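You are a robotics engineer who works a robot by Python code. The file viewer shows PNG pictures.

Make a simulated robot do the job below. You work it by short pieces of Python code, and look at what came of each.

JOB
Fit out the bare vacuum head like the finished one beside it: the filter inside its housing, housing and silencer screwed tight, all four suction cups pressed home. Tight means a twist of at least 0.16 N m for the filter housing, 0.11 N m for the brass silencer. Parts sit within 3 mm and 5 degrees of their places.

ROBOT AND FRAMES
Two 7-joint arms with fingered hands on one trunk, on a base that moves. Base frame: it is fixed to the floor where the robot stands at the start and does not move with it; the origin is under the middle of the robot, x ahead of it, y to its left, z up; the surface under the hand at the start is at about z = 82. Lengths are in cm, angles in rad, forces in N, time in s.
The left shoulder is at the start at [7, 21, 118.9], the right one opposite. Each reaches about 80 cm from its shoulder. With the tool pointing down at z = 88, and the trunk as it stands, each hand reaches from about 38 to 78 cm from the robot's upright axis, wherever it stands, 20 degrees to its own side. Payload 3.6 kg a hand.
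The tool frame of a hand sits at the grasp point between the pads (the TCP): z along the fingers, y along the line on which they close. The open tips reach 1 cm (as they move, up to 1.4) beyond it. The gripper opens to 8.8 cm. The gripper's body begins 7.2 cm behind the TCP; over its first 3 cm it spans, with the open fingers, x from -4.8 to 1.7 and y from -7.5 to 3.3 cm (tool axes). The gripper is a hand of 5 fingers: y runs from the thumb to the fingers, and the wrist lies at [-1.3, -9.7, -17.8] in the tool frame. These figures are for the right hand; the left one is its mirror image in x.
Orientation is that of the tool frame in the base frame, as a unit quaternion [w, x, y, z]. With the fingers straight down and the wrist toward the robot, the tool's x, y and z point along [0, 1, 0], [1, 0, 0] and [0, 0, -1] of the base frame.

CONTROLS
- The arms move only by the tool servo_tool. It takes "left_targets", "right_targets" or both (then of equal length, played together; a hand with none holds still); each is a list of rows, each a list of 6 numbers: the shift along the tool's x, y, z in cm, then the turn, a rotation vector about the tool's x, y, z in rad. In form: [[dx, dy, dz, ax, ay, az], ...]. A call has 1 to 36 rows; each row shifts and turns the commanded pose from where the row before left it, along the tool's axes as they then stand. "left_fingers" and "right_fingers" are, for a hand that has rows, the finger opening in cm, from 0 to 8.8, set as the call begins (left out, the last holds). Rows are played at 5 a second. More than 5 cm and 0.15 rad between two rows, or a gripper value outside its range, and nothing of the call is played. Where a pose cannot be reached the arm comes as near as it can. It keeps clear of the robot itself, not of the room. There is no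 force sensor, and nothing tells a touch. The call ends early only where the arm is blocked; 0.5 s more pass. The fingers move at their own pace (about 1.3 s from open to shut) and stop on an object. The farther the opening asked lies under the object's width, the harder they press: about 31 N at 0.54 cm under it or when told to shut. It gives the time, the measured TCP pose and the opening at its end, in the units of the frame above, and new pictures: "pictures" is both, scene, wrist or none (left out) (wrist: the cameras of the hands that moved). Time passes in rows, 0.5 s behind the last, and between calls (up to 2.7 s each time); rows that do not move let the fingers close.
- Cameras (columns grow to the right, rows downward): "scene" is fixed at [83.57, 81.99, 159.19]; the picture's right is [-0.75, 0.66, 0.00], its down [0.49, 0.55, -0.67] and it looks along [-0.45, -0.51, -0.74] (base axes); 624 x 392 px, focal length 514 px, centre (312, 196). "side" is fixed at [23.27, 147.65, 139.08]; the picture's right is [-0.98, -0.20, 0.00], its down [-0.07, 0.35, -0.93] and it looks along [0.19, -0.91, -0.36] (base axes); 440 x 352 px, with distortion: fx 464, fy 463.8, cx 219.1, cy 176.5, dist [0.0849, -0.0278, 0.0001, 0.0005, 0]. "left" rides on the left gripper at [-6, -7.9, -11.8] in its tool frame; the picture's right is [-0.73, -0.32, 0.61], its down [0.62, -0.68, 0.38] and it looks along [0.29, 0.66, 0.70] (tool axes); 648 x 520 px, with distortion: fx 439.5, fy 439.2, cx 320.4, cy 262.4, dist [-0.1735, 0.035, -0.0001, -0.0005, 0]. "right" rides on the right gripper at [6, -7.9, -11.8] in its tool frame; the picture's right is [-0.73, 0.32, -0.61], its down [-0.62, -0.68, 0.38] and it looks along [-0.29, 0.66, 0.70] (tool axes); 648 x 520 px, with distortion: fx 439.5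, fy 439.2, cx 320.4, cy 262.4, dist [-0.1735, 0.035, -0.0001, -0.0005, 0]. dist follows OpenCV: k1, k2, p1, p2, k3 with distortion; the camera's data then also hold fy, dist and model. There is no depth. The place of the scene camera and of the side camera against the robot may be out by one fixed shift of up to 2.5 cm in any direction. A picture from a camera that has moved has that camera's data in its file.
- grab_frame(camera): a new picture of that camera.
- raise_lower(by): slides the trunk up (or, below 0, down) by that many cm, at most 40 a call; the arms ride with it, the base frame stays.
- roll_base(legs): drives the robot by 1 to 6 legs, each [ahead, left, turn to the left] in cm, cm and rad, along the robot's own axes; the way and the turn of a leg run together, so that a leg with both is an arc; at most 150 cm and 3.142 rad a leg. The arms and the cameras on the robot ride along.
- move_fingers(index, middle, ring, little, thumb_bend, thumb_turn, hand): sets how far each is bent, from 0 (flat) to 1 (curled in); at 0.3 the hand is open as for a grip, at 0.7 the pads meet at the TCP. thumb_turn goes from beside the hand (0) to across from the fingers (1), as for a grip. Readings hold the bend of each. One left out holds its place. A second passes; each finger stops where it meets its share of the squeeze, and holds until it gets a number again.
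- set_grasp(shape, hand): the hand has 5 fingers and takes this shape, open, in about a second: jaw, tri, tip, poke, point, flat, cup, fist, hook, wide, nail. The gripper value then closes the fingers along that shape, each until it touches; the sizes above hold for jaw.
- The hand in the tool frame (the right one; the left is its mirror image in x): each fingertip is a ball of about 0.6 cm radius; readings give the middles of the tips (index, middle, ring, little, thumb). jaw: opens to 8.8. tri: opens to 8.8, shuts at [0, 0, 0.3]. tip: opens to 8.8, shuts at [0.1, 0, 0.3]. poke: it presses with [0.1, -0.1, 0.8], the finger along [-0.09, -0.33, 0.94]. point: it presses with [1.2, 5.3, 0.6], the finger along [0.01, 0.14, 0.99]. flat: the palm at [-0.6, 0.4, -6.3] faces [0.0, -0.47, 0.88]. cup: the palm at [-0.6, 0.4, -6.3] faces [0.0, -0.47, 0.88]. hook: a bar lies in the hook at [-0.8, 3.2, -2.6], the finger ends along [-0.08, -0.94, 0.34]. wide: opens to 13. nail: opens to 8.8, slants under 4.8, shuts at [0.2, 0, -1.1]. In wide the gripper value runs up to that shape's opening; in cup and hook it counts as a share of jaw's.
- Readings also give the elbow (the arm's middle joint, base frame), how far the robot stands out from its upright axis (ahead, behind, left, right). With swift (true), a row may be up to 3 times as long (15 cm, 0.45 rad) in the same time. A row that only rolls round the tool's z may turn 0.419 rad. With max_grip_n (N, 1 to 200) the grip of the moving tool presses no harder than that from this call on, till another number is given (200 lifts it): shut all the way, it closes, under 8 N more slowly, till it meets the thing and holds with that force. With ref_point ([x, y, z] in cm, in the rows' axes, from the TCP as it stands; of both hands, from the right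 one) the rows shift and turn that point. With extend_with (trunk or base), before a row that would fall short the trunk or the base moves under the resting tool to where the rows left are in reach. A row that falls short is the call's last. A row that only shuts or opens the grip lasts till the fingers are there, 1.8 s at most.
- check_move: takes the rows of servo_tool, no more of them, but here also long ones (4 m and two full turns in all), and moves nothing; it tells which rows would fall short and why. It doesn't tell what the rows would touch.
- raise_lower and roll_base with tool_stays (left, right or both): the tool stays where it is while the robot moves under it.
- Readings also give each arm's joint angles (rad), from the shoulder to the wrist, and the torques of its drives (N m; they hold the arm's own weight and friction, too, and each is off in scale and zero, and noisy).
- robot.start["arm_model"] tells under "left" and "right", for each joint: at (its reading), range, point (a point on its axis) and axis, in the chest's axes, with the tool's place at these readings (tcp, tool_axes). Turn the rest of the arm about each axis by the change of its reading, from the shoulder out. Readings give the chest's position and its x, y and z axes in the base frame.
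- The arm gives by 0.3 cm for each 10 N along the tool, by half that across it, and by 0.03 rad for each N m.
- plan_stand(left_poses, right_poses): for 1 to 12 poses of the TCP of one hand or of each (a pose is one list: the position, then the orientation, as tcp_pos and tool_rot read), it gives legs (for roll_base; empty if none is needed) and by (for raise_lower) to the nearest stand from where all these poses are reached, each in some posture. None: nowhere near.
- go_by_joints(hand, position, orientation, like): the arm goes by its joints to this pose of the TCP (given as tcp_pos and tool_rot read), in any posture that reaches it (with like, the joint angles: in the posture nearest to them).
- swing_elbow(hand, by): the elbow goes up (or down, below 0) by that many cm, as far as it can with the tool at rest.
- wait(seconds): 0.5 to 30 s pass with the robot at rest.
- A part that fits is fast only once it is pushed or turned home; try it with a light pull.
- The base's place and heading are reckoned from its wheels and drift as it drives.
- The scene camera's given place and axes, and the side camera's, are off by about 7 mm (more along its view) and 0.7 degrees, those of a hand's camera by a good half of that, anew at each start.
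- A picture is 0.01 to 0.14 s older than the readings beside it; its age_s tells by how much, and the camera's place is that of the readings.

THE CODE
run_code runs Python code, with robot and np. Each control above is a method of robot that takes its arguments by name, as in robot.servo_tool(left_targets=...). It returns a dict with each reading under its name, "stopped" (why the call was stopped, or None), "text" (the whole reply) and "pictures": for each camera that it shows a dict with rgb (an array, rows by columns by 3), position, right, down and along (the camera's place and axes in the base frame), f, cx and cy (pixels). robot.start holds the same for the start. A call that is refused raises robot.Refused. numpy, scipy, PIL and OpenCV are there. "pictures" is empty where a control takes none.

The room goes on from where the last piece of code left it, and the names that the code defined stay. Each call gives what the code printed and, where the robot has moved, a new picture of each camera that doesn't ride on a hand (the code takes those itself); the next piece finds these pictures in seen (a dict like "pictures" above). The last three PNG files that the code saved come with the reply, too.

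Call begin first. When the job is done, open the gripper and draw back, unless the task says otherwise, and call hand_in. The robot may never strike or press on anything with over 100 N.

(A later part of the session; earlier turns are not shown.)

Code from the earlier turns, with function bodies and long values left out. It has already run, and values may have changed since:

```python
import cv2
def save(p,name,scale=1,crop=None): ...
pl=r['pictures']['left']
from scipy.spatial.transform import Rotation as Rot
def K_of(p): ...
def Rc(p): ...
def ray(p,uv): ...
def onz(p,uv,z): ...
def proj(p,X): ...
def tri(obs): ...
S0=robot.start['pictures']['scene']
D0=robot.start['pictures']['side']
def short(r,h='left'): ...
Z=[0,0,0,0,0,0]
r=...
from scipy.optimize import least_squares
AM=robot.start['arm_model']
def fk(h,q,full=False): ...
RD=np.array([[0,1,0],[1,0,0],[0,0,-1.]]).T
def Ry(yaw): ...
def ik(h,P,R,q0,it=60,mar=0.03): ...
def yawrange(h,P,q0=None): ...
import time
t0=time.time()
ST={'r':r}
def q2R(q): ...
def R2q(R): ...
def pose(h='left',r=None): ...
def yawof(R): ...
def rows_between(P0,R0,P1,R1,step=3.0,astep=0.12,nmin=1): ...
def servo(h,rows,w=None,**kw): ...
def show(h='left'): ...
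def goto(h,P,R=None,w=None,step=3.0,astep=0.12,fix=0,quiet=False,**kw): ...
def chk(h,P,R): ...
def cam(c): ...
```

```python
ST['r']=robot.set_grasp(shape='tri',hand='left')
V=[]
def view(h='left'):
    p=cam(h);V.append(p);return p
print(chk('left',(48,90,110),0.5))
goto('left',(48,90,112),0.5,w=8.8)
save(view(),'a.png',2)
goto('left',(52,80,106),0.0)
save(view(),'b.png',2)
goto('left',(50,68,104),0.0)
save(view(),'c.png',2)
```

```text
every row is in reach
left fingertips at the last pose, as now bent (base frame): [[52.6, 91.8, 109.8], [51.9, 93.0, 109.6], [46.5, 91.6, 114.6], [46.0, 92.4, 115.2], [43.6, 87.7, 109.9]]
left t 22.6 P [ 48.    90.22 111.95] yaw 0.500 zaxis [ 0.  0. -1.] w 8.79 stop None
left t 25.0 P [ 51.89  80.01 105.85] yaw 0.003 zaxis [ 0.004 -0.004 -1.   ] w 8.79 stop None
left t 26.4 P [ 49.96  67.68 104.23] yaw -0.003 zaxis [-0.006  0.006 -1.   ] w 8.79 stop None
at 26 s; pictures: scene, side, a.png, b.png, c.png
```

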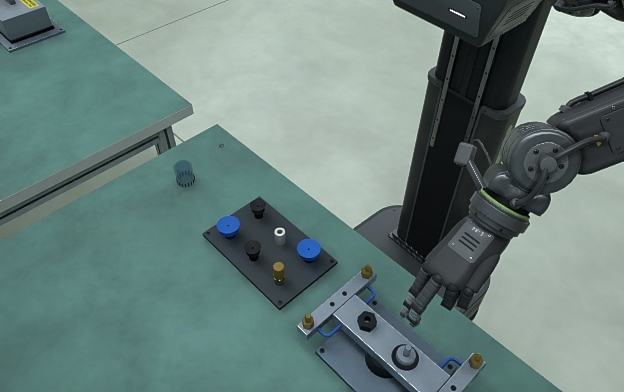

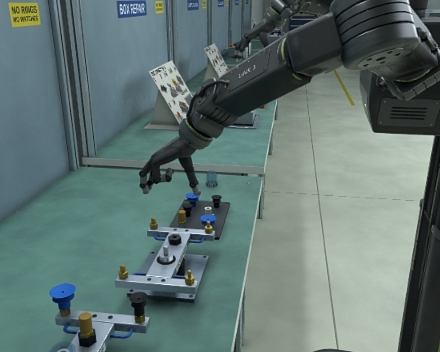

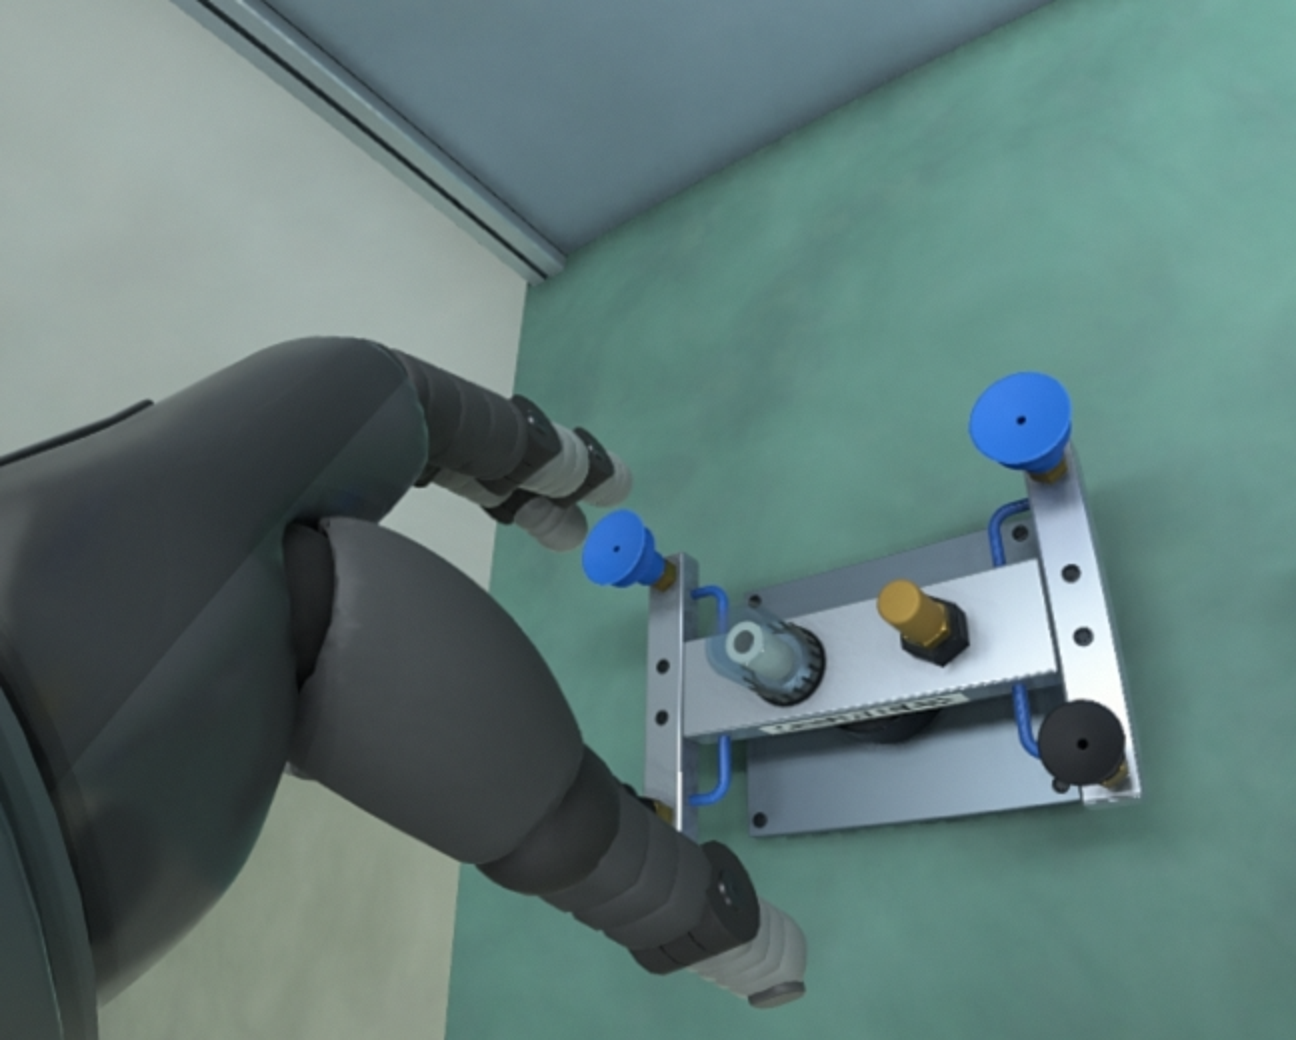

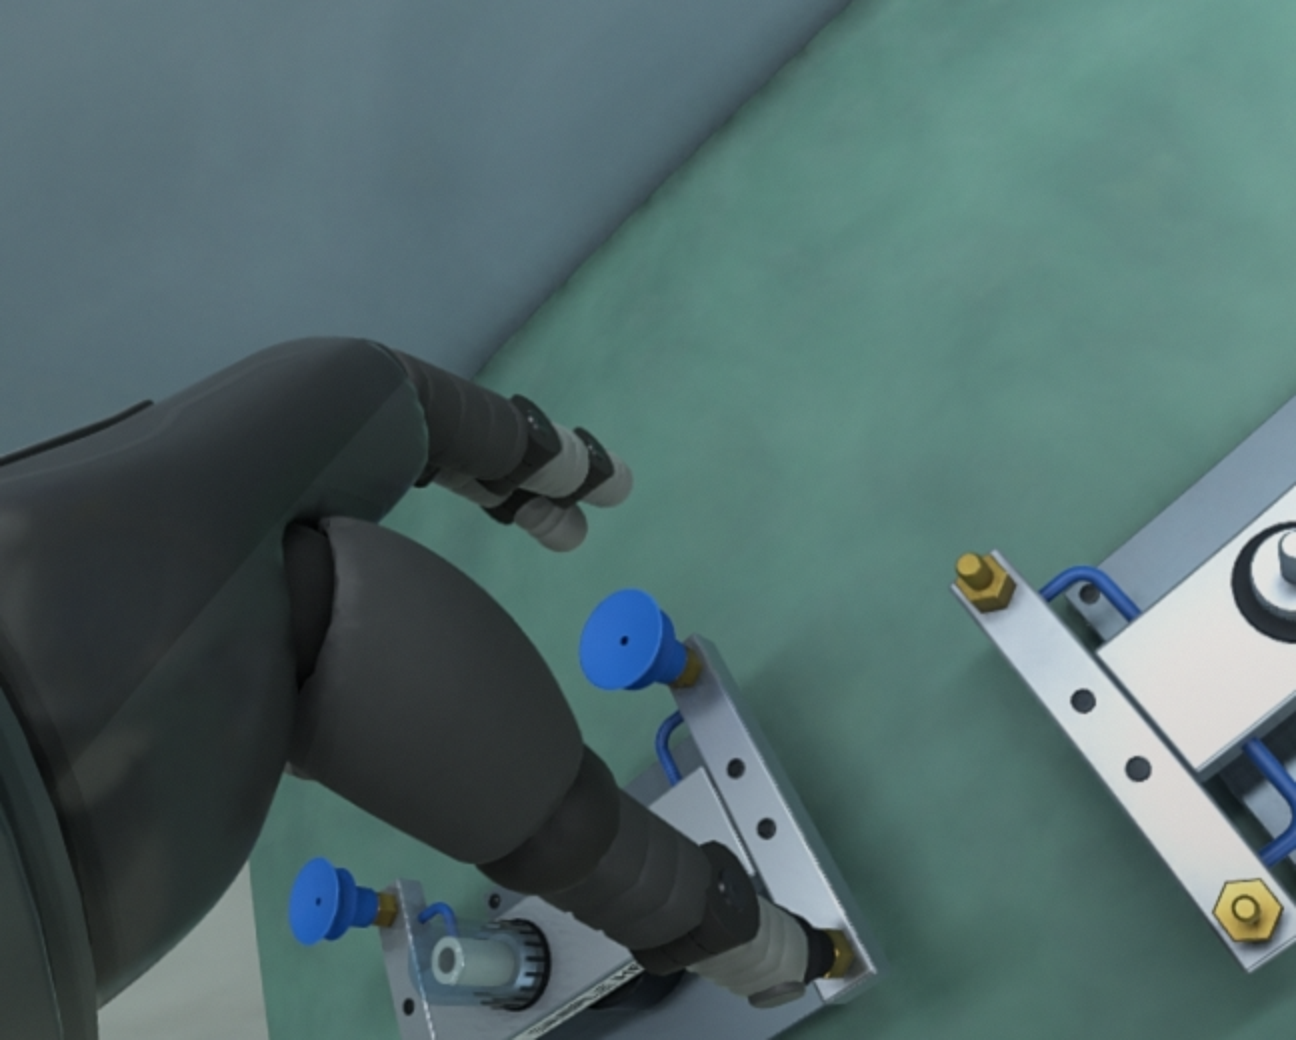

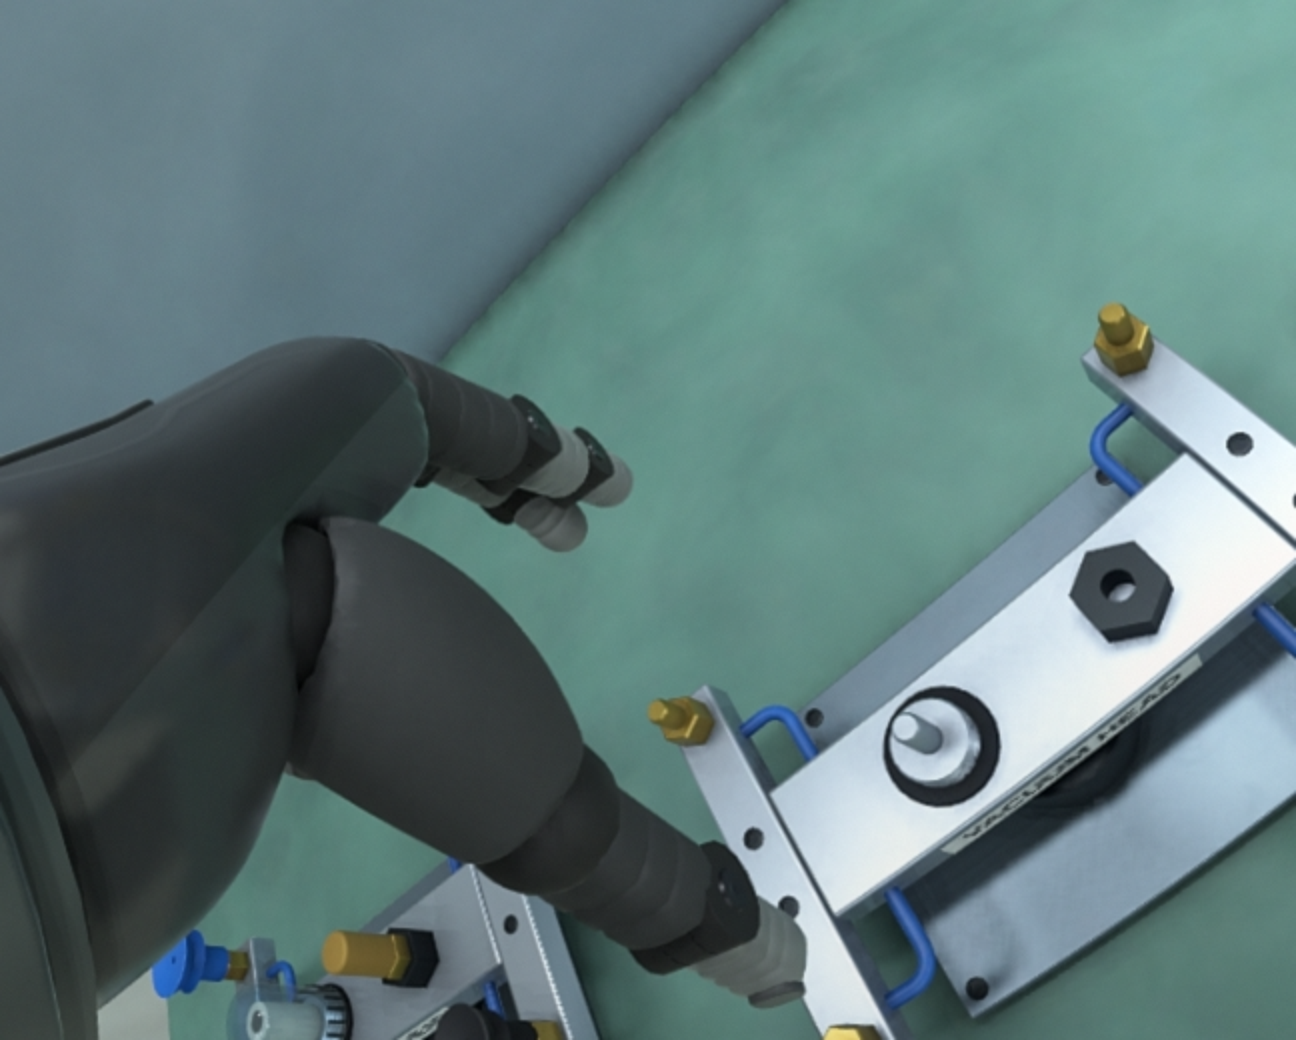

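```python
def settle(t=0.6):
    ST['r']=robot.wait(seconds=t); return ST['r']
V=[]
settle();show();view()
poses=[((48,66,108),0.5),((46,60,106),1.1),((46,56,104),0.3),((48,60,106),-0.4),((52,70,106),-0.9),((52,56,103),-0.7),((48,48,102),-0.3),((50,44,100),-0.8),((48,36,100),-0.5),((46,44,106),0.1),((50,54,99),0.0)]
for P,y in poses:
    t=chk('left',P,y)
    if not t.startswith('every'): print(P,y,t[:300]);continue
    goto('left',P,y,quiet=True);settle();show();view()
def mont(ims,name,cols=3,s=1):
    ims=[np.asarray(i['rgb'] if isinstance(i,dict) else i) for i in ims]
    h=max(i.shape[0] for i in ims);w=max(i.shape[1] for i in ims);rows=-(-len(ims)//cols)
    M=np.zeros((rows*h,cols*w,3),np.uint8)
    for k,i in enumerate(ims): M[k//cols*h:k//cols*h+i.shape[0],k%cols*w:k%cols*w+i.shape[1]]=i
    save(M,name,s)
mont(V[:6],'a.png');mont(V[6:],'b.png')
```

```text
left t 27.0 P [ 49.95  67.7  104.22] yaw -0.006 zaxis [-0.006  0.003 -1.   ] w 8.79 stop None
left t 29.3 P [ 48.11  66.2  108.08] yaw 0.503 zaxis [-0.003 -0.001 -1.   ] w 8.79 stop None
left t 32.1 P [ 46.1   59.97 106.02] yaw 1.096 zaxis [ 0.005  0.003 -1.   ] w 8.79 stop None
left t 34.6 P [ 45.92  55.98 103.8 ] yaw 0.307 zaxis [-0.001  0.006 -1.   ] w 8.79 stop None
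left t 37.0 P [ 48.1   59.98 106.03] yaw -0.406 zaxis [ 0.001 -0.004 -1.   ] w 8.79 stop None
left t 39.4 P [ 51.95  70.12 105.88] yaw -0.898 zaxis [ 0.001 -0.002 -1.   ] w 8.79 stop None
left t 41.5 P [ 52.11  55.75 102.93] yaw -0.699 zaxis [-0.005  0.002 -1.   ] w 8.79 stop None
left t 43.7 P [ 48.03  48.02 102.26] yaw -0.301 zaxis [ 0.004  0.001 -1.   ] w 8.79 stop None
left t 45.9 P [49.94 44.22 99.66] yaw -0.802 zaxis [-0.002 -0.001 -1.   ] w 8.79 stop None
(48, 36, 100) -0.5 left hand would fall short: row 2, 3 (row 2: joint 1, 2 at its end (1 is at the shoulder); short by 2.2 cm and 0.07 rad; another posture of the arm reaches the last pose; with extend_with the robot looks for a place from which the rows are in reach)
left fingertips at the last pose, as now bent (bas
left t 48.7 P [ 46.18  44.08 106.24] yaw 0.103 zaxis [ 0.003  0.    -1.   ] w 8.79 stop None
left t 50.8 P [49.47 53.9  98.93] yaw 0.006 zaxis [-0.004 -0.001 -1.   ] w 8.79 stop None
at 51 s; pictures: scene, side, a.png, b.png
```

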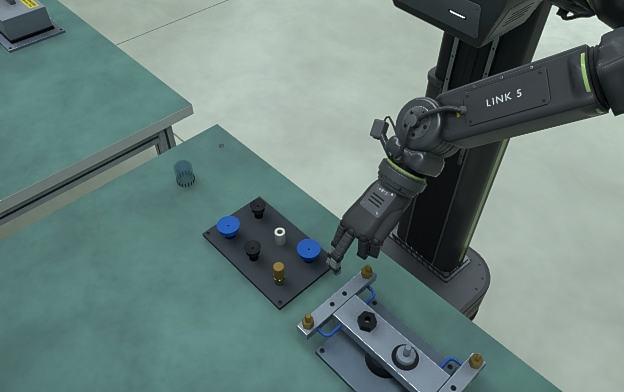

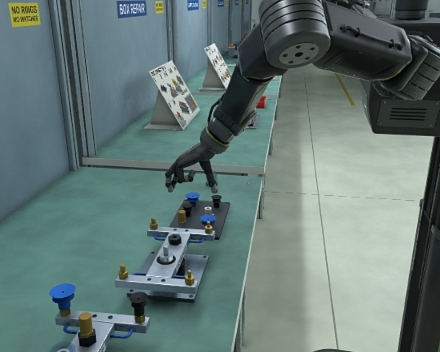

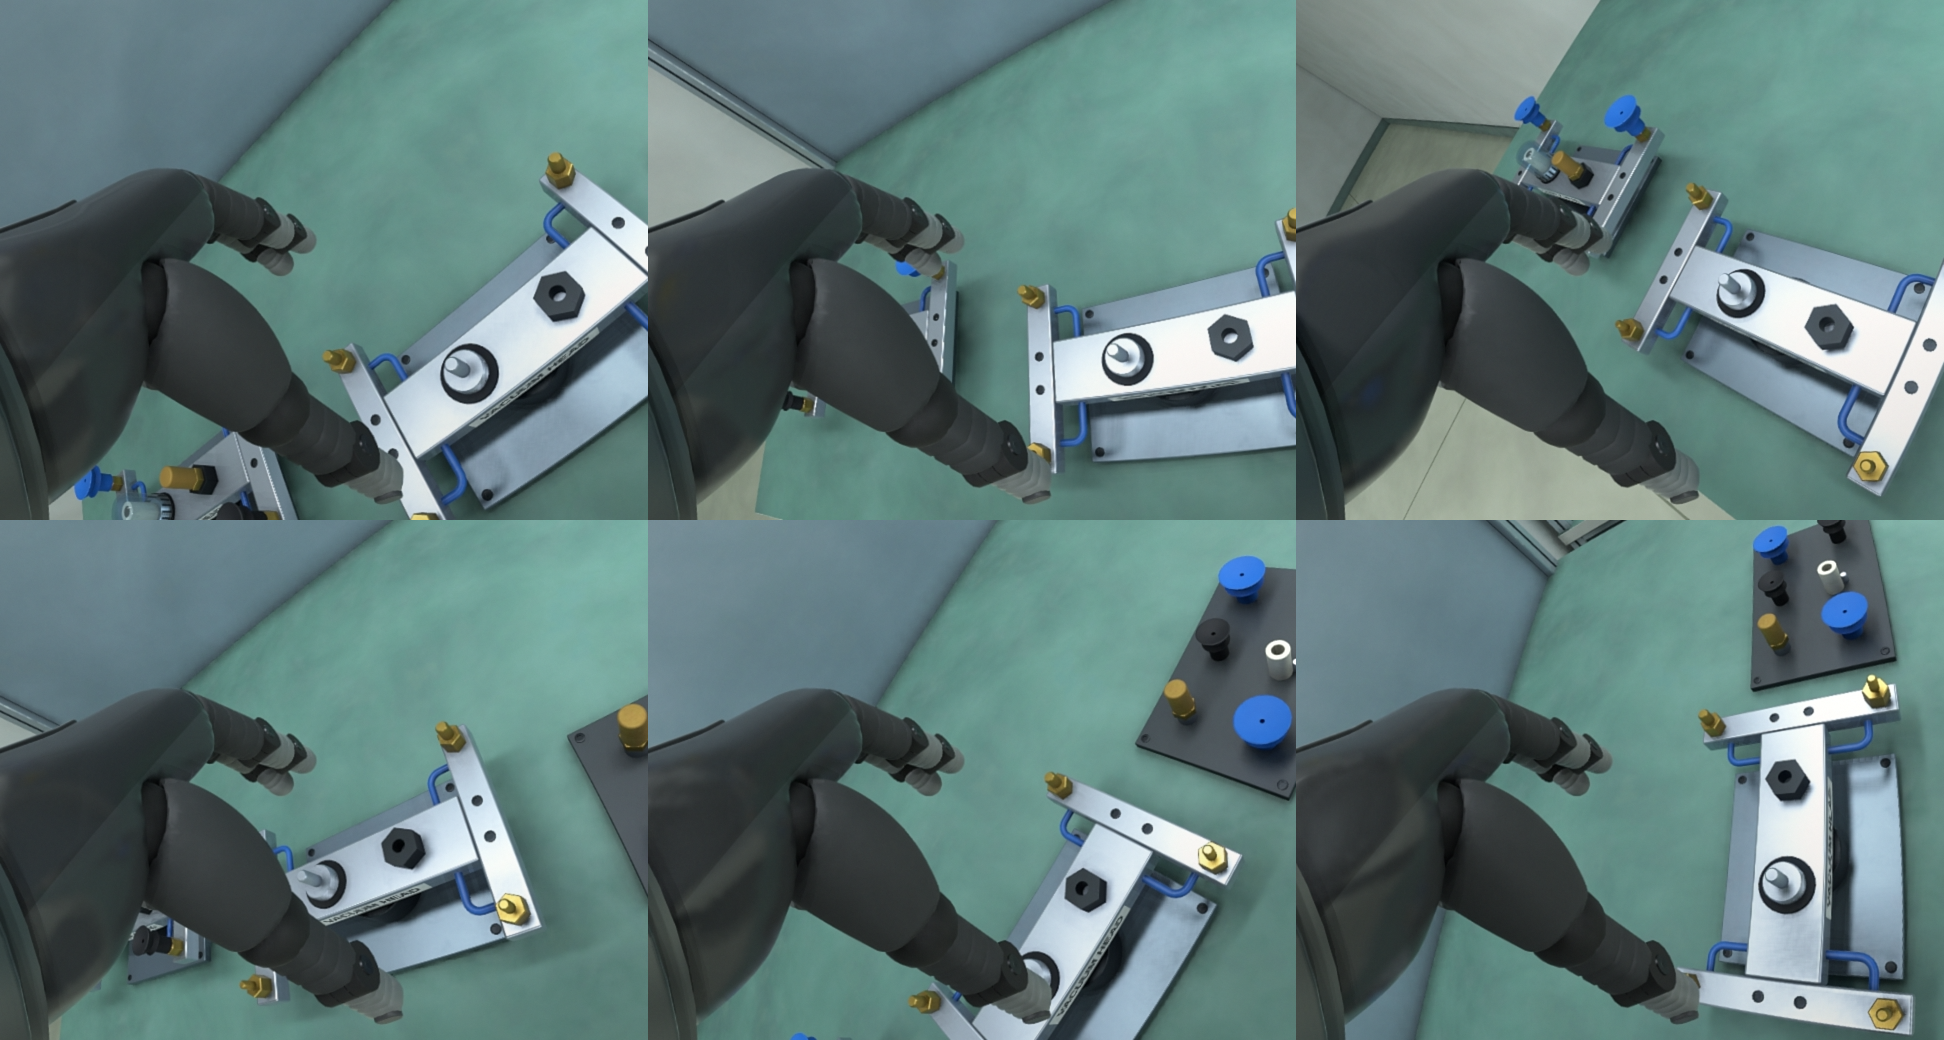

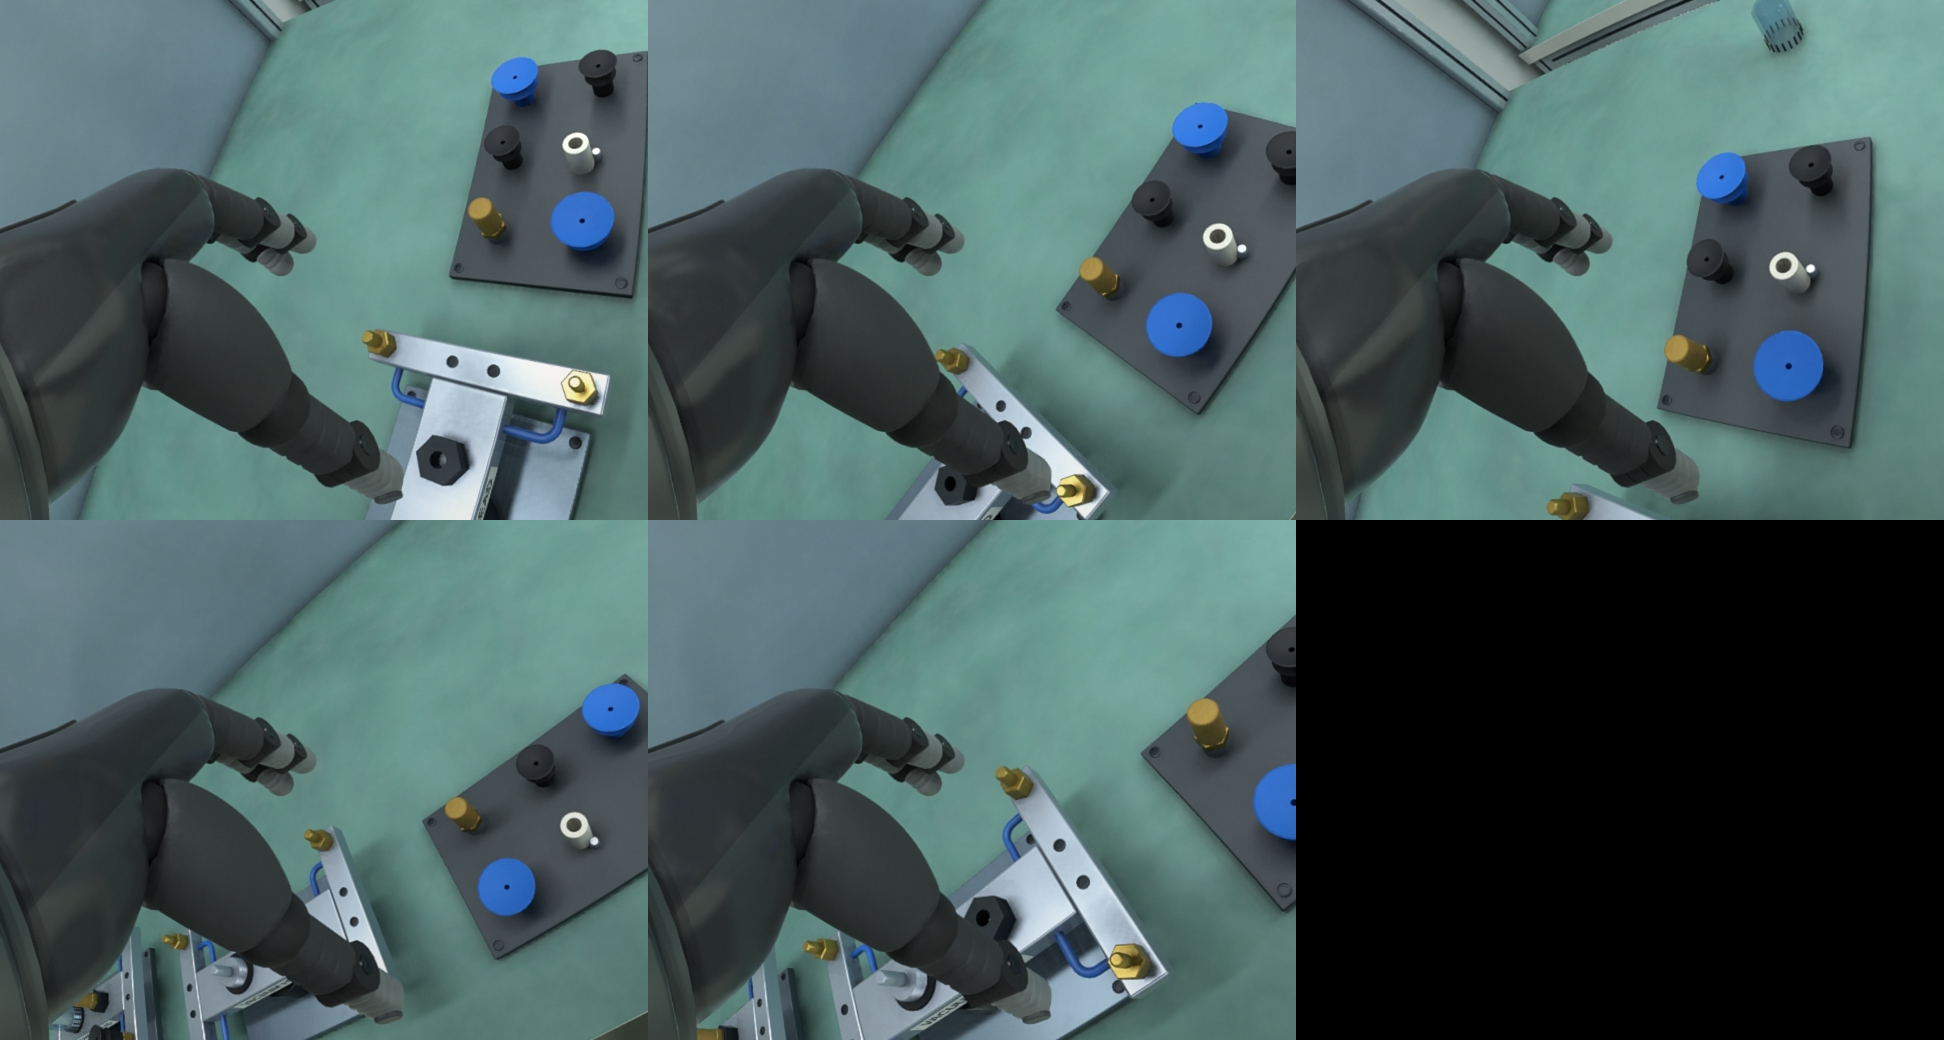

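```python
def blob(p,uv,rad=9,dark=True):
    g=np.asarray(p['rgb']).astype(float).mean(2)
    if not dark:g=255-g
    u,v=int(round(uv[0])),int(round(uv[1]))
    S=4
    x0,y0=max(0,u-rad),max(0,v-rad);sub=g[y0:v+rad+1,x0:u+rad+1]
    sub=cv2.resize(sub,None,fx=S,fy=S,interpolation=cv2.INTER_CUBIC)
    cy,cx=int((v-y0+.5)*S),int((u-x0+.5)*S)
    loc=sub[max(0,cy-2*S):cy+2*S,max(0,cx-2*S):cx+2*S];lo=loc.min();iy,ix=np.unravel_index(loc.argmin(),loc.shape);iy+=max(0,cy-2*S);ix+=max(0,cx-2*S)
    border=np.r_[sub[0],sub[-1],sub[:,0],sub[:,-1]];hi=np.median(border)
    n,lab=cv2.connectedComponents((sub<(lo+hi)/2).astype(np.uint8))
    m=lab==lab[iy,ix];ys,xs=np.nonzero(m)
    if m[0].any() or m[-1].any() or m[:,0].any() or m[:,-1].any(): return None
    return np.array([(xs.mean()+.5)/S-.5+x0,(ys.mean()+.5)/S-.5+y0])
clicks=[
dict(h1=(618,222),h3=(376,419),b3=(405,359),b4=(487,494)),
dict(h3=(391,356),h4=(392,389),b3=(441,314),b4=(452,452)),
dict(h3=(382,251),h4=(368,280),b3=(454,236),b4=(394,354),h1=(633,345),h2=(615,387),b1=(623,288)),
dict(h1=(477,280),h2=(490,316),b2=(495,409),b3=(311,332),b1=(450,267)),
dict(h1=(467,293),h2=(499,308),b2=(554,388),bA=(594,54),kB=(565,113),bB=(614,201)),
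dict(h1=(478,197),h2=(512,191),h3=(462,476),h4=(504,482),b1=(446,259),b2=(589,242),b4=(595,447),bA=(475,22),bB=(549,91),kB=(475,62)),
dict(bA=(515,77),kA=(598,66),kB=(502,142),bB=(582,220),h1=(452,361),h2=(493,371),b2=(575,442)),
dict(bA=(552,126),kA=(641,152),kB=(504,199),bB=(531,325),h1=(353,406)),
dict(bA=(425,177),kA=(515,165),kB=(411,259),bB=(492,366)),
dict(bA=(610,189),kB=(536,243),bB=(507,367),h1=(343,371),h2=(354,401)),
dict(h1=(411,325),h2=(435,362))]
OBS=[]
for i,c in enumerate(clicks):
    for n,uv in c.items():
        b=blob(V[i],uv,10 if n[0]=='h' or n[1].isdigit() else 6)
        if b is None or np.linalg.norm(b-uv)>2.5: print('skip',i,n,b);continue
        OBS.append((i,n,b))
# nominal mount
def mount(p):
    P,R=p['tcp'];return R.T@(np.array(p['position'])-P),Rc(p)@R
for p in V[:4]: print(mount(p)[0],mount(p)[1].ravel())
MN={'left':(np.mean([mount(p)[0] for p in V],0),Rot.from_matrix([mount(p)[1] for p in V]).mean().as_matrix())}
def withmount(p,mt,dp=None):
    # use the reported camera pose to get a finer tool pose
    t0,M0=MN[p['cam']]
    R=Rc(p).T@M0;P=np.array(p['position'])-R@t0
    if dp is not None: P=P+dp[:3];R=Rot.from_rotvec(dp[3:]).as_matrix()@R
    t,M=mt;q=dict(p);q['position']=P+R@t;C=M@R.T;q['right'],q['down'],q['along']=C;q['tool']=(P,R);return q
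def BA(V,OBS,h,sp=0.05,sa=0.002,fixed={}):
    names=sorted({n for _,n,_ in OBS if n not in fixed})
    X0=[tri([(V[i],uv) for i,m,uv in OBS if m==n])[0] for n in names]
    nv=len(V)
    def unpack(x):
        mt=(MN[h][0]+x[:3],Rot.from_rotvec(x[3:6]).as_matrix()@MN[h][1])
        dp=x[6:6+6*nv].reshape(nv,6);X=dict(zip(names,x[6+6*nv:].reshape(-1,3)));X.update(fixed);return mt,dp,X
    def res(x):
        mt,dp,X=unpack(x);out=[]
        for i in range(nv):
            o=[(n,uv) for j,n,uv in OBS if j==i]
            if o: out.append((proj(withmount(V[i],mt,dp[i]),[X[n] for n,_ in o])-np.array([uv for _,uv in o]).squeeze()).ravel()/0.3)
        return np.r_[np.concatenate(out),(dp/np.r_[[sp]*3,[sa]*3]).ravel(),x[:3]/0.4,x[3:6]/0.008]
    s=least_squares(res,np.r_[np.zeros(6+6*nv),np.ravel(X0)],loss='soft_l1',x_scale='jac')
    cov=np.linalg.inv(s.jac.T@s.jac)
    print('mount',s.x[:6],'sd',np.sqrt(np.diag(cov))[:6],'rms px',0.3*np.sqrt(np.mean(s.fun[:2*len(OBS)]**2)))
    return unpack(s.x)
mtL,dp,X=BA(V,OBS,'left')
print(dp);
for n in X:print(n,X[n])
```

```text
skip 0 b4 None
skip 2 b1 None
skip 3 b2 None
skip 4 b2 None
[ -5.91   -7.694 -11.813] [-0.727 -0.322  0.606  0.623 -0.682  0.384  0.29   0.657  0.696]
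[ -5.999  -7.846 -11.833] [-0.725 -0.322  0.608  0.624 -0.68   0.384  0.29   0.658  0.694]
[ -6.139  -7.78  -11.81 ] [-0.727 -0.322  0.607  0.622 -0.684  0.381  0.292  0.654  0.697]
[ -5.965  -7.678 -11.85 ] [-0.725 -0.324  0.608  0.625 -0.681  0.382  0.29   0.657  0.696]
mount [-0.168 -0.242  0.017  0.002  0.002  0.003] sd [0.084 0.095 0.4   0.003 0.003 0.002] rms px 0.06369038550611784
[[-0.002  0.009  0.008  0.    -0.     0.   ]
 [ 0.002 -0.016 -0.025 -0.001  0.     0.   ]
 [ 0.009  0.012  0.004  0.001 -0.    -0.001]
 [ 0.017 -0.085 -0.005 -0.001 -0.    -0.   ]
 [-0.008  0.037 -0.033  0.002  0.     0.001]
 [ 0.023 -0.012  0.026 -0.001 -0.001  0.001]
 [-0.029  0.009  0.067 -0.001  0.001 -0.001]
 [ 0.05  -0.025 -0.05   0.001 -0.     0.   ]
 [-0.003 -0.023  0.012 -0.     0.    -0.001]
 [-0.01   0.012  0.01   0.     0.     0.001]
 [-0.046  0.074 -0.006  0.001  0.001  0.   ]]
b1 [58.818 56.841 82.994]
b2 [46.461 56.201 82.953]
b3 [58.063 72.216 82.98 ]
b4 [45.681 71.594 82.978]
bA [56.6   28.39  85.512]
bB [48.881 42.047 85.578]
h1 [54.187 53.82  87.962]
h2 [51.395 53.68  87.966]
h3 [53.117 74.728 88.013]
h4 [50.321 74.581 88.027]
kA [49.61  28.013 85.491]
kB [56.229 35.401 85.54 ]
at 51 s; pictures: none, as the robot has not moved
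```

```python
for k in range(4):
    settle(0.5);p=cam('left');q=withmount(p,mtL)
    print(pose()[0],p['position'],q['tool'][0],blob(p,(411,325),10),ST['r']['left_joint angles'])
print([np.round(mount(p)[0],2).tolist() for p in V]); print(MN['left'][0])
def tilt(yaw,tx=0,ty=0): return Ry(yaw)@Rot.from_rotvec([tx,ty,0]).as_matrix()
for P,R in [((50,58,104),tilt(0,0.5,0)),((50,62,104),tilt(0,0,-0.5)),((48,56,104),tilt(0,0,0.5)),((48,58,104),tilt(0,-0.45,0))]:
    t=chk('left',P,R)
    if not t.startswith('every'): print(P,t[:300]);continue
    goto('left',P,R,quiet=True);settle();show();view()
mont(V[11:],'a.png',2)
```

```text
[49.47 53.89 98.93] [ 41.87  47.89 110.88] [49.581 53.831 99.016] [410.97  324.998] [-1.087, 2.33, 0.614, 2.128, 0.709, -0.817, 1.735]
[49.47 53.89 98.93] [ 41.86  47.89 110.88] [49.571 53.831 99.016] [410.963 325.01 ] [-1.087, 2.33, 0.614, 2.128, 0.709, -0.817, 1.735]
[49.47 53.89 98.93] [ 41.86  47.89 110.88] [49.571 53.831 99.016] [410.954 325.004] [-1.087, 2.33, 0.614, 2.128, 0.709, -0.817, 1.735]
[49.47 53.89 98.93] [ 41.86  47.89 110.88] [49.571 53.831 99.016] [410.968 324.999] [-1.087, 2.33, 0.614, 2.128, 0.709, -0.817, 1.735]
[[-5.91, -7.69, -11.81], [-6.0, -7.85, -11.83], [-6.14, -7.78, -11.81], [-5.96, -7.68, -11.85], [-5.93, -7.84, -11.93], [-5.89, -7.83, -11.72], [-5.78, -7.84, -11.69], [-5.87, -7.88, -11.86], [-5.76, -7.87, -11.79], [-6.02, -7.81, -11.74], [-5.97, -7.68, -11.91]]
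[ -5.93   -7.796 -11.814]
left t 55.0 P [ 50.19  58.05 104.08] yaw -0.001 zaxis [-0.473  0.002 -0.881] w 8.79 stop None
left t 58.1 P [ 49.97  61.84 104.05] yaw -0.006 zaxis [-0.008 -0.476 -0.88 ] w 8.79 stop None
left t 61.9 P [ 48.15  56.03 103.86] yaw 0.000 zaxis [-0.001  0.478 -0.878] w 8.79 stop None
left t 64.9 P [ 47.94  58.15 104.04] yaw 0.003 zaxis [ 0.437  0.002 -0.899] w 8.79 stop None
at 65 s; pictures: scene, side, a.png
```

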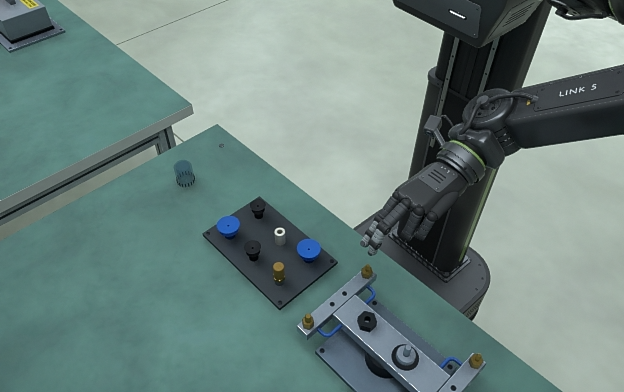

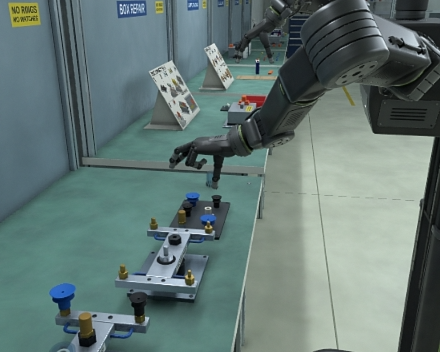

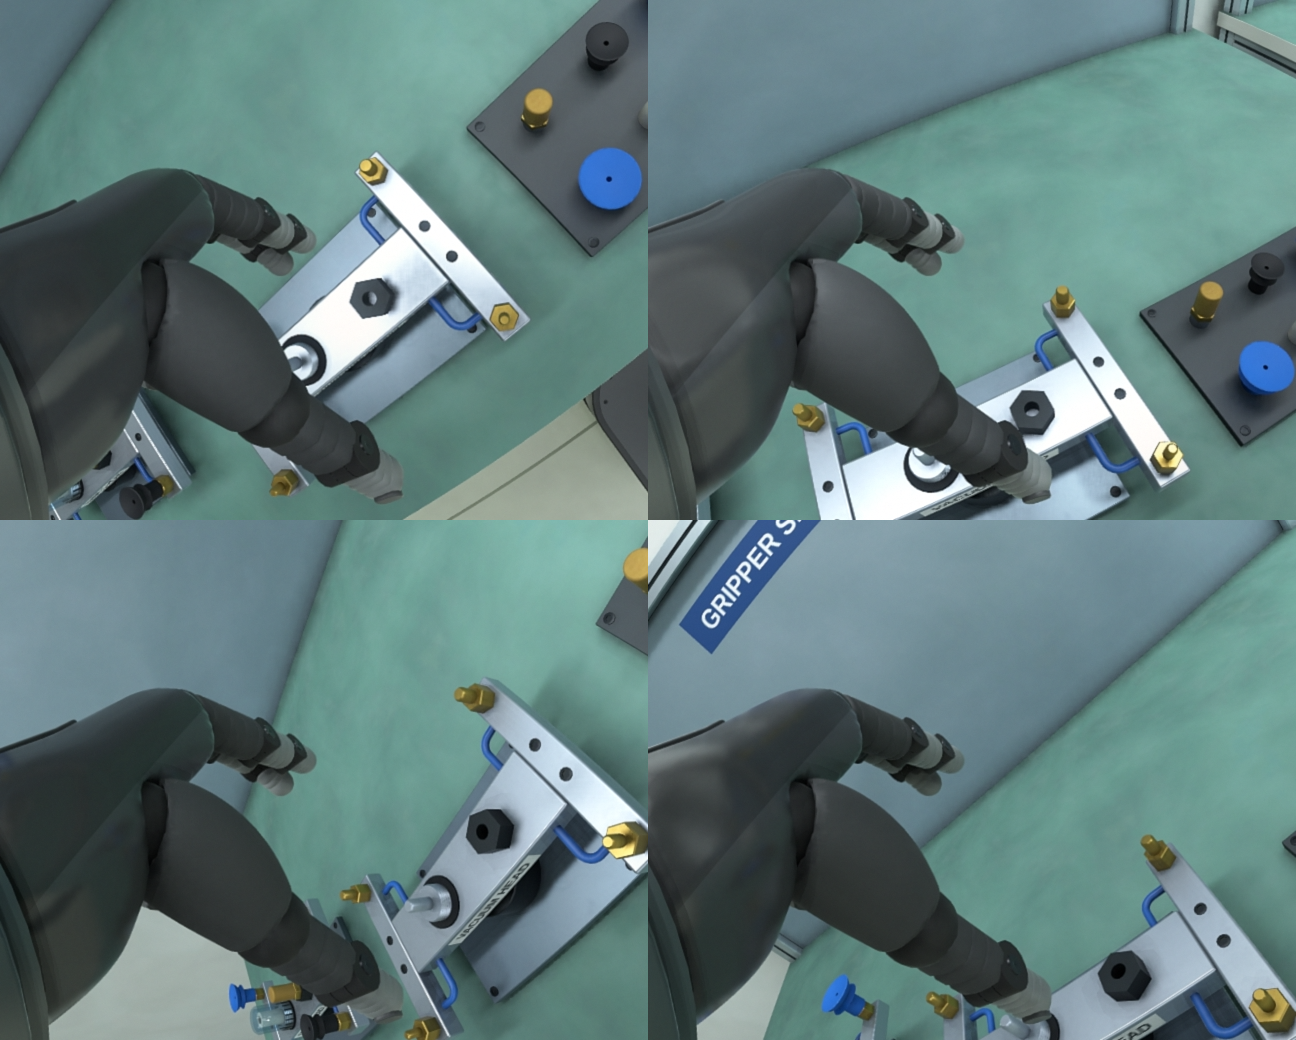

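```python
clicks2={11:dict(h1=(424,226),h2=(452,256),kB=(606,43),bB=(609,179)),12:dict(h1=(450,361),h2=(472,393),h3=(180,486),b2=(467,491),bB=(617,367),kB=(619,267)),
13:dict(h1=(535,225),h2=(566,254),h3=(390,420),h4=(404,448)),14:dict(h1=(552,389),h2=(576,421))}
for i,c in clicks2.items():
    for n,uv in c.items():
        b=blob(V[i],uv,10 if n[0]=='h' or n[1].isdigit() else 6)
        if b is None or np.linalg.norm(b-uv)>2.5: print('skip',i,n,b);continue
        OBS.append((i,n,b))
mtL,dp,X=BA(V,OBS,'left',sp=0.04,sa=0.0015)
print(np.abs(dp).mean(0),mtL[0])
for n in X:print(n,X[n])
VC=[withmount(V[i],mtL,dp[i]) for i in range(len(V))]
def crop(p,Xc,half=40,s=6,marks=(),circles=(),grid=True):
    c=proj(p,Xc) if len(Xc)==3 else np.array(Xc);u0,v0=int(round(c[0]))-half,int(round(c[1]))-half
    img=np.asarray(p['rgb']).astype(np.uint8)
    M=np.array([[s,0,-u0*s],[0,s,-v0*s]],float)
    im=cv2.warpAffine(img,M,(2*half*s,2*half*s),flags=cv2.INTER_CUBIC)
    def T(uv): return (np.array(uv)-[u0,v0])*s
    for m in marks:
        a=T(proj(p,m));cv2.drawMarker(im,(int(round(a[0])),int(round(a[1]))),(255,0,0),cv2.MARKER_CROSS,9,1)
    for cc in circles:
        C,rr=np.array(cc[0],float),cc[1];col=cc[2] if len(cc)>2 else (255,0,0);ax=cc[3] if len(cc)>3 else np.eye(3)
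        th=np.linspace(0,2*np.pi,25)[:-1];pts=T(proj(p,C+rr*(np.outer(np.cos(th),ax[:,0])+np.outer(np.sin(th),ax[:,1]))))
        for a in pts: cv2.circle(im,(int(round(a[0]*4)),int(round(a[1]*4))),4,col,-1,cv2.LINE_AA,2)
    if grid: cv2.putText(im,'%d,%d x%d'%(u0,v0,s),(3,14),0,0.45,(255,255,0),1)
    return im
F={}
F['nFR']=tri([(VC[0],(556.5,159)),(VC[3],(443,209)),(VC[6],(369,336)),(VC[11],(367,165)),(VC[12],(414,292)),(VC[13],(460,175))])
F['nNR']=tri([(VC[2],(571,466)),(VC[3],(503,387)),(VC[4],(561,331)),(VC[6],(574,381)),(VC[11],(503,320)),(VC[12],(524,449))])
F['nFL']=tri([(VC[0],(329,356)),(VC[1],(376,291)),(VC[2],(396,188)),(VC[12],(151,411)),(VC[13],(346,375))])
F['nNL']=tri([(VC[2],(325,327)),(VC[5],(589,495)),(VC[11],(277,491)),(VC[3],(246,466))])
F['pin']=tri([(VC[0],(453,363)),(VC[1],(465,349)),(VC[2],(432,280)),(VC[5],(475,355)),(VC[3],(304,355))])
F['port']=tri([(VC[0],(559,293)),(VC[1],(582,335)),(VC[2],(531,325)),(VC[3],(400,326)),(VC[6],(438,459)),(VC[11],(370,298)),(VC[12],(384,409))])
F['sil']=tri([(VC[6],(480,209)),(VC[7],(444,268)),(VC[8],(379,347)),(VC[9],(456,287)),(VC[10],(556,192)),(VC[11],(538,101)),(VC[12],(564,290))])
F['fil']=tri([(VC[6],(575,144)),(VC[7],(569,236)),(VC[8],(487,265)),(VC[9],(573,304)),(VC[4],(630,130))])
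for n in F:print(n,F[n])
F={n:F[n][0] for n in F}
```

```text
skip 12 b2 None
mount [-0.211 -0.224 -0.03   0.002  0.002  0.003] sd [0.061 0.06  0.094 0.002 0.002 0.002] rms px 0.0711715743496404
[0.031 0.031 0.021 0.001 0.    0.   ] [ -6.141  -8.02  -11.844]
b1 [58.805 56.831 83.047]
b2 [46.456 56.191 82.996]
b3 [58.048 72.193 83.045]
b4 [45.677 71.58  83.036]
bA [56.593 28.373 85.535]
bB [48.874 42.032 85.608]
h1 [54.178 53.809 88.009]
h2 [51.386 53.67  88.008]
h3 [53.116 74.707 88.06 ]
h4 [50.322 74.563 88.077]
kA [49.612 27.976 85.485]
kB [56.219 35.386 85.575]
nFR (array([59.28 , 54.032, 90.416]), [array([-0.5,  0. ]), array([-0.6, -1.1]), array([-0.3,  1. ]), array([0.3, 1.3]), array([ 0.8, -0.5]), array([ 1.2, -0.8])])
nNR (array([46.166, 53.419, 90.527]), [array([-1.4, -0.2]), array([ 1.1, -2.1]), array([-1.1, -0.5]), array([1.6, 1.8]), array([ 1.1, -0.1]), array([-0.1,  0.2])])
nFL (array([58.36 , 75.062, 90.17 ]), [array([0.2, 0.8]), array([-0.6, -0.2]), array([0.2, 0.4]), array([ 0.4, -0.5]), array([-0.3, -0.4])])
nNL (array([45.031, 74.312, 90.105]), [array([-0.4, -0.7]), array([ 0.3, -0.4]), array([-0.1, -0.1]), array([0.6, 0.4])])
pin (array([52.224, 67.158, 90.764]), [array([-0.2,  0.2]), array([ 1.5, -0.1]), array([-1.2, -0.7]), array([0.3, 0.4]), array([ 0.3, -0.2])])
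port (array([52.459, 59.657, 89.256]), [array([-0.8, -0.1]), array([-0.2,  0.6]), array([0.6, 0.2]), array([-0.4, -0.2]), array([0.4, 0.1]), array([-0., -0.]), array([ 0.4, -0.3])])
sil (array([55.869, 42.326, 87.113]), [array([-0.3, -1.2]), array([-0.6,  0.1]), array([1.3, 0.5]), array([0.2, 0.3]), array([-0.8, -0.6]), array([ 0.5, -0.4]), array([-0.7,  0.5])])
fil (array([50.392, 35.668, 85.564]), [array([-0.1, -0.7]), array([0.1, 0.2]), array([0.2, 0.5]), array([0.6, 0.4]), array([-0.9,  0. ])])
at 65 s; pictures: none, as the robot has not moved
```

```python
HC=np.mean([X[k] for k in('h1','h2','h3','h4')],0); ey=(X['h3']+X['h4']-X['h1']-X['h2'])/2;L=np.linalg.norm(ey[:2]);ey=np.r_[ey[:2]/L,0];ex=np.array([ey[1],-ey[0],0]);ez=np.array([0,0,1.])
print(HC,L,ex)
def H(a,b,c=0): return HC+a*ex+b*ey+c*ez
for n in F: print(n,np.array([ex,ey,ez])@(F[n]-HC))
N={'FR':H(6.6,-L/2),'NR':H(-6.6,-L/2),'FL':H(6.6,L/2),'NL':H(-6.6,L/2),'pin':H(0,3),'port':H(0,-4.5)}
ims=[]
for k,vs,rr in [('FR',(0,11,13,10),0.4),('NR',(2,11,13,6),0.3),('FL',(0,2,12,13),0.4),('NL',(5,11,2,3),0.3)]:
    for i in vs: ims.append(crop(VC[i],N[k]+1.2*ez,32,6,circles=[(N[k]+1.1*ez,0.8),(N[k]+2.2*ez,rr,(0,0,255))]))
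mont(ims,'a.png',4)
ims=[]
for i in (0,2,5,13): ims.append(crop(VC[i],N['pin']+1.2*ez,40,6,circles=[(N['pin']+0.1*ez,1.7),(N['pin']+0.9*ez,1.15,(0,255,0)),(N['pin']+2.7*ez,0.35,(0,0,255))]))
for i in (0,6,11,13): ims.append(crop(VC[i],N['port']+1.2*ez,40,6,circles=[(N['port']+1.2*ez,0.45),(N['port']+1.2*ez,1.4,(0,255,0))]))
mont(ims,'b.png',4)
```

```text
[52.25  64.187 88.038] 20.922658270859444 [0.999 0.051 0.   ]
nFR [  6.504 -10.5     2.378]
nNR [ -6.624 -10.445   2.489]
nFL [ 6.655 10.55   2.131]
nNL [-6.695 10.479  2.067]
pin [0.125 2.968 2.726]
port [-0.022 -4.535  1.217]
sil [  2.503 -22.017  -0.925]
fil [ -3.305 -28.388  -2.474]
at 65 s; pictures: a.png, b.png
```

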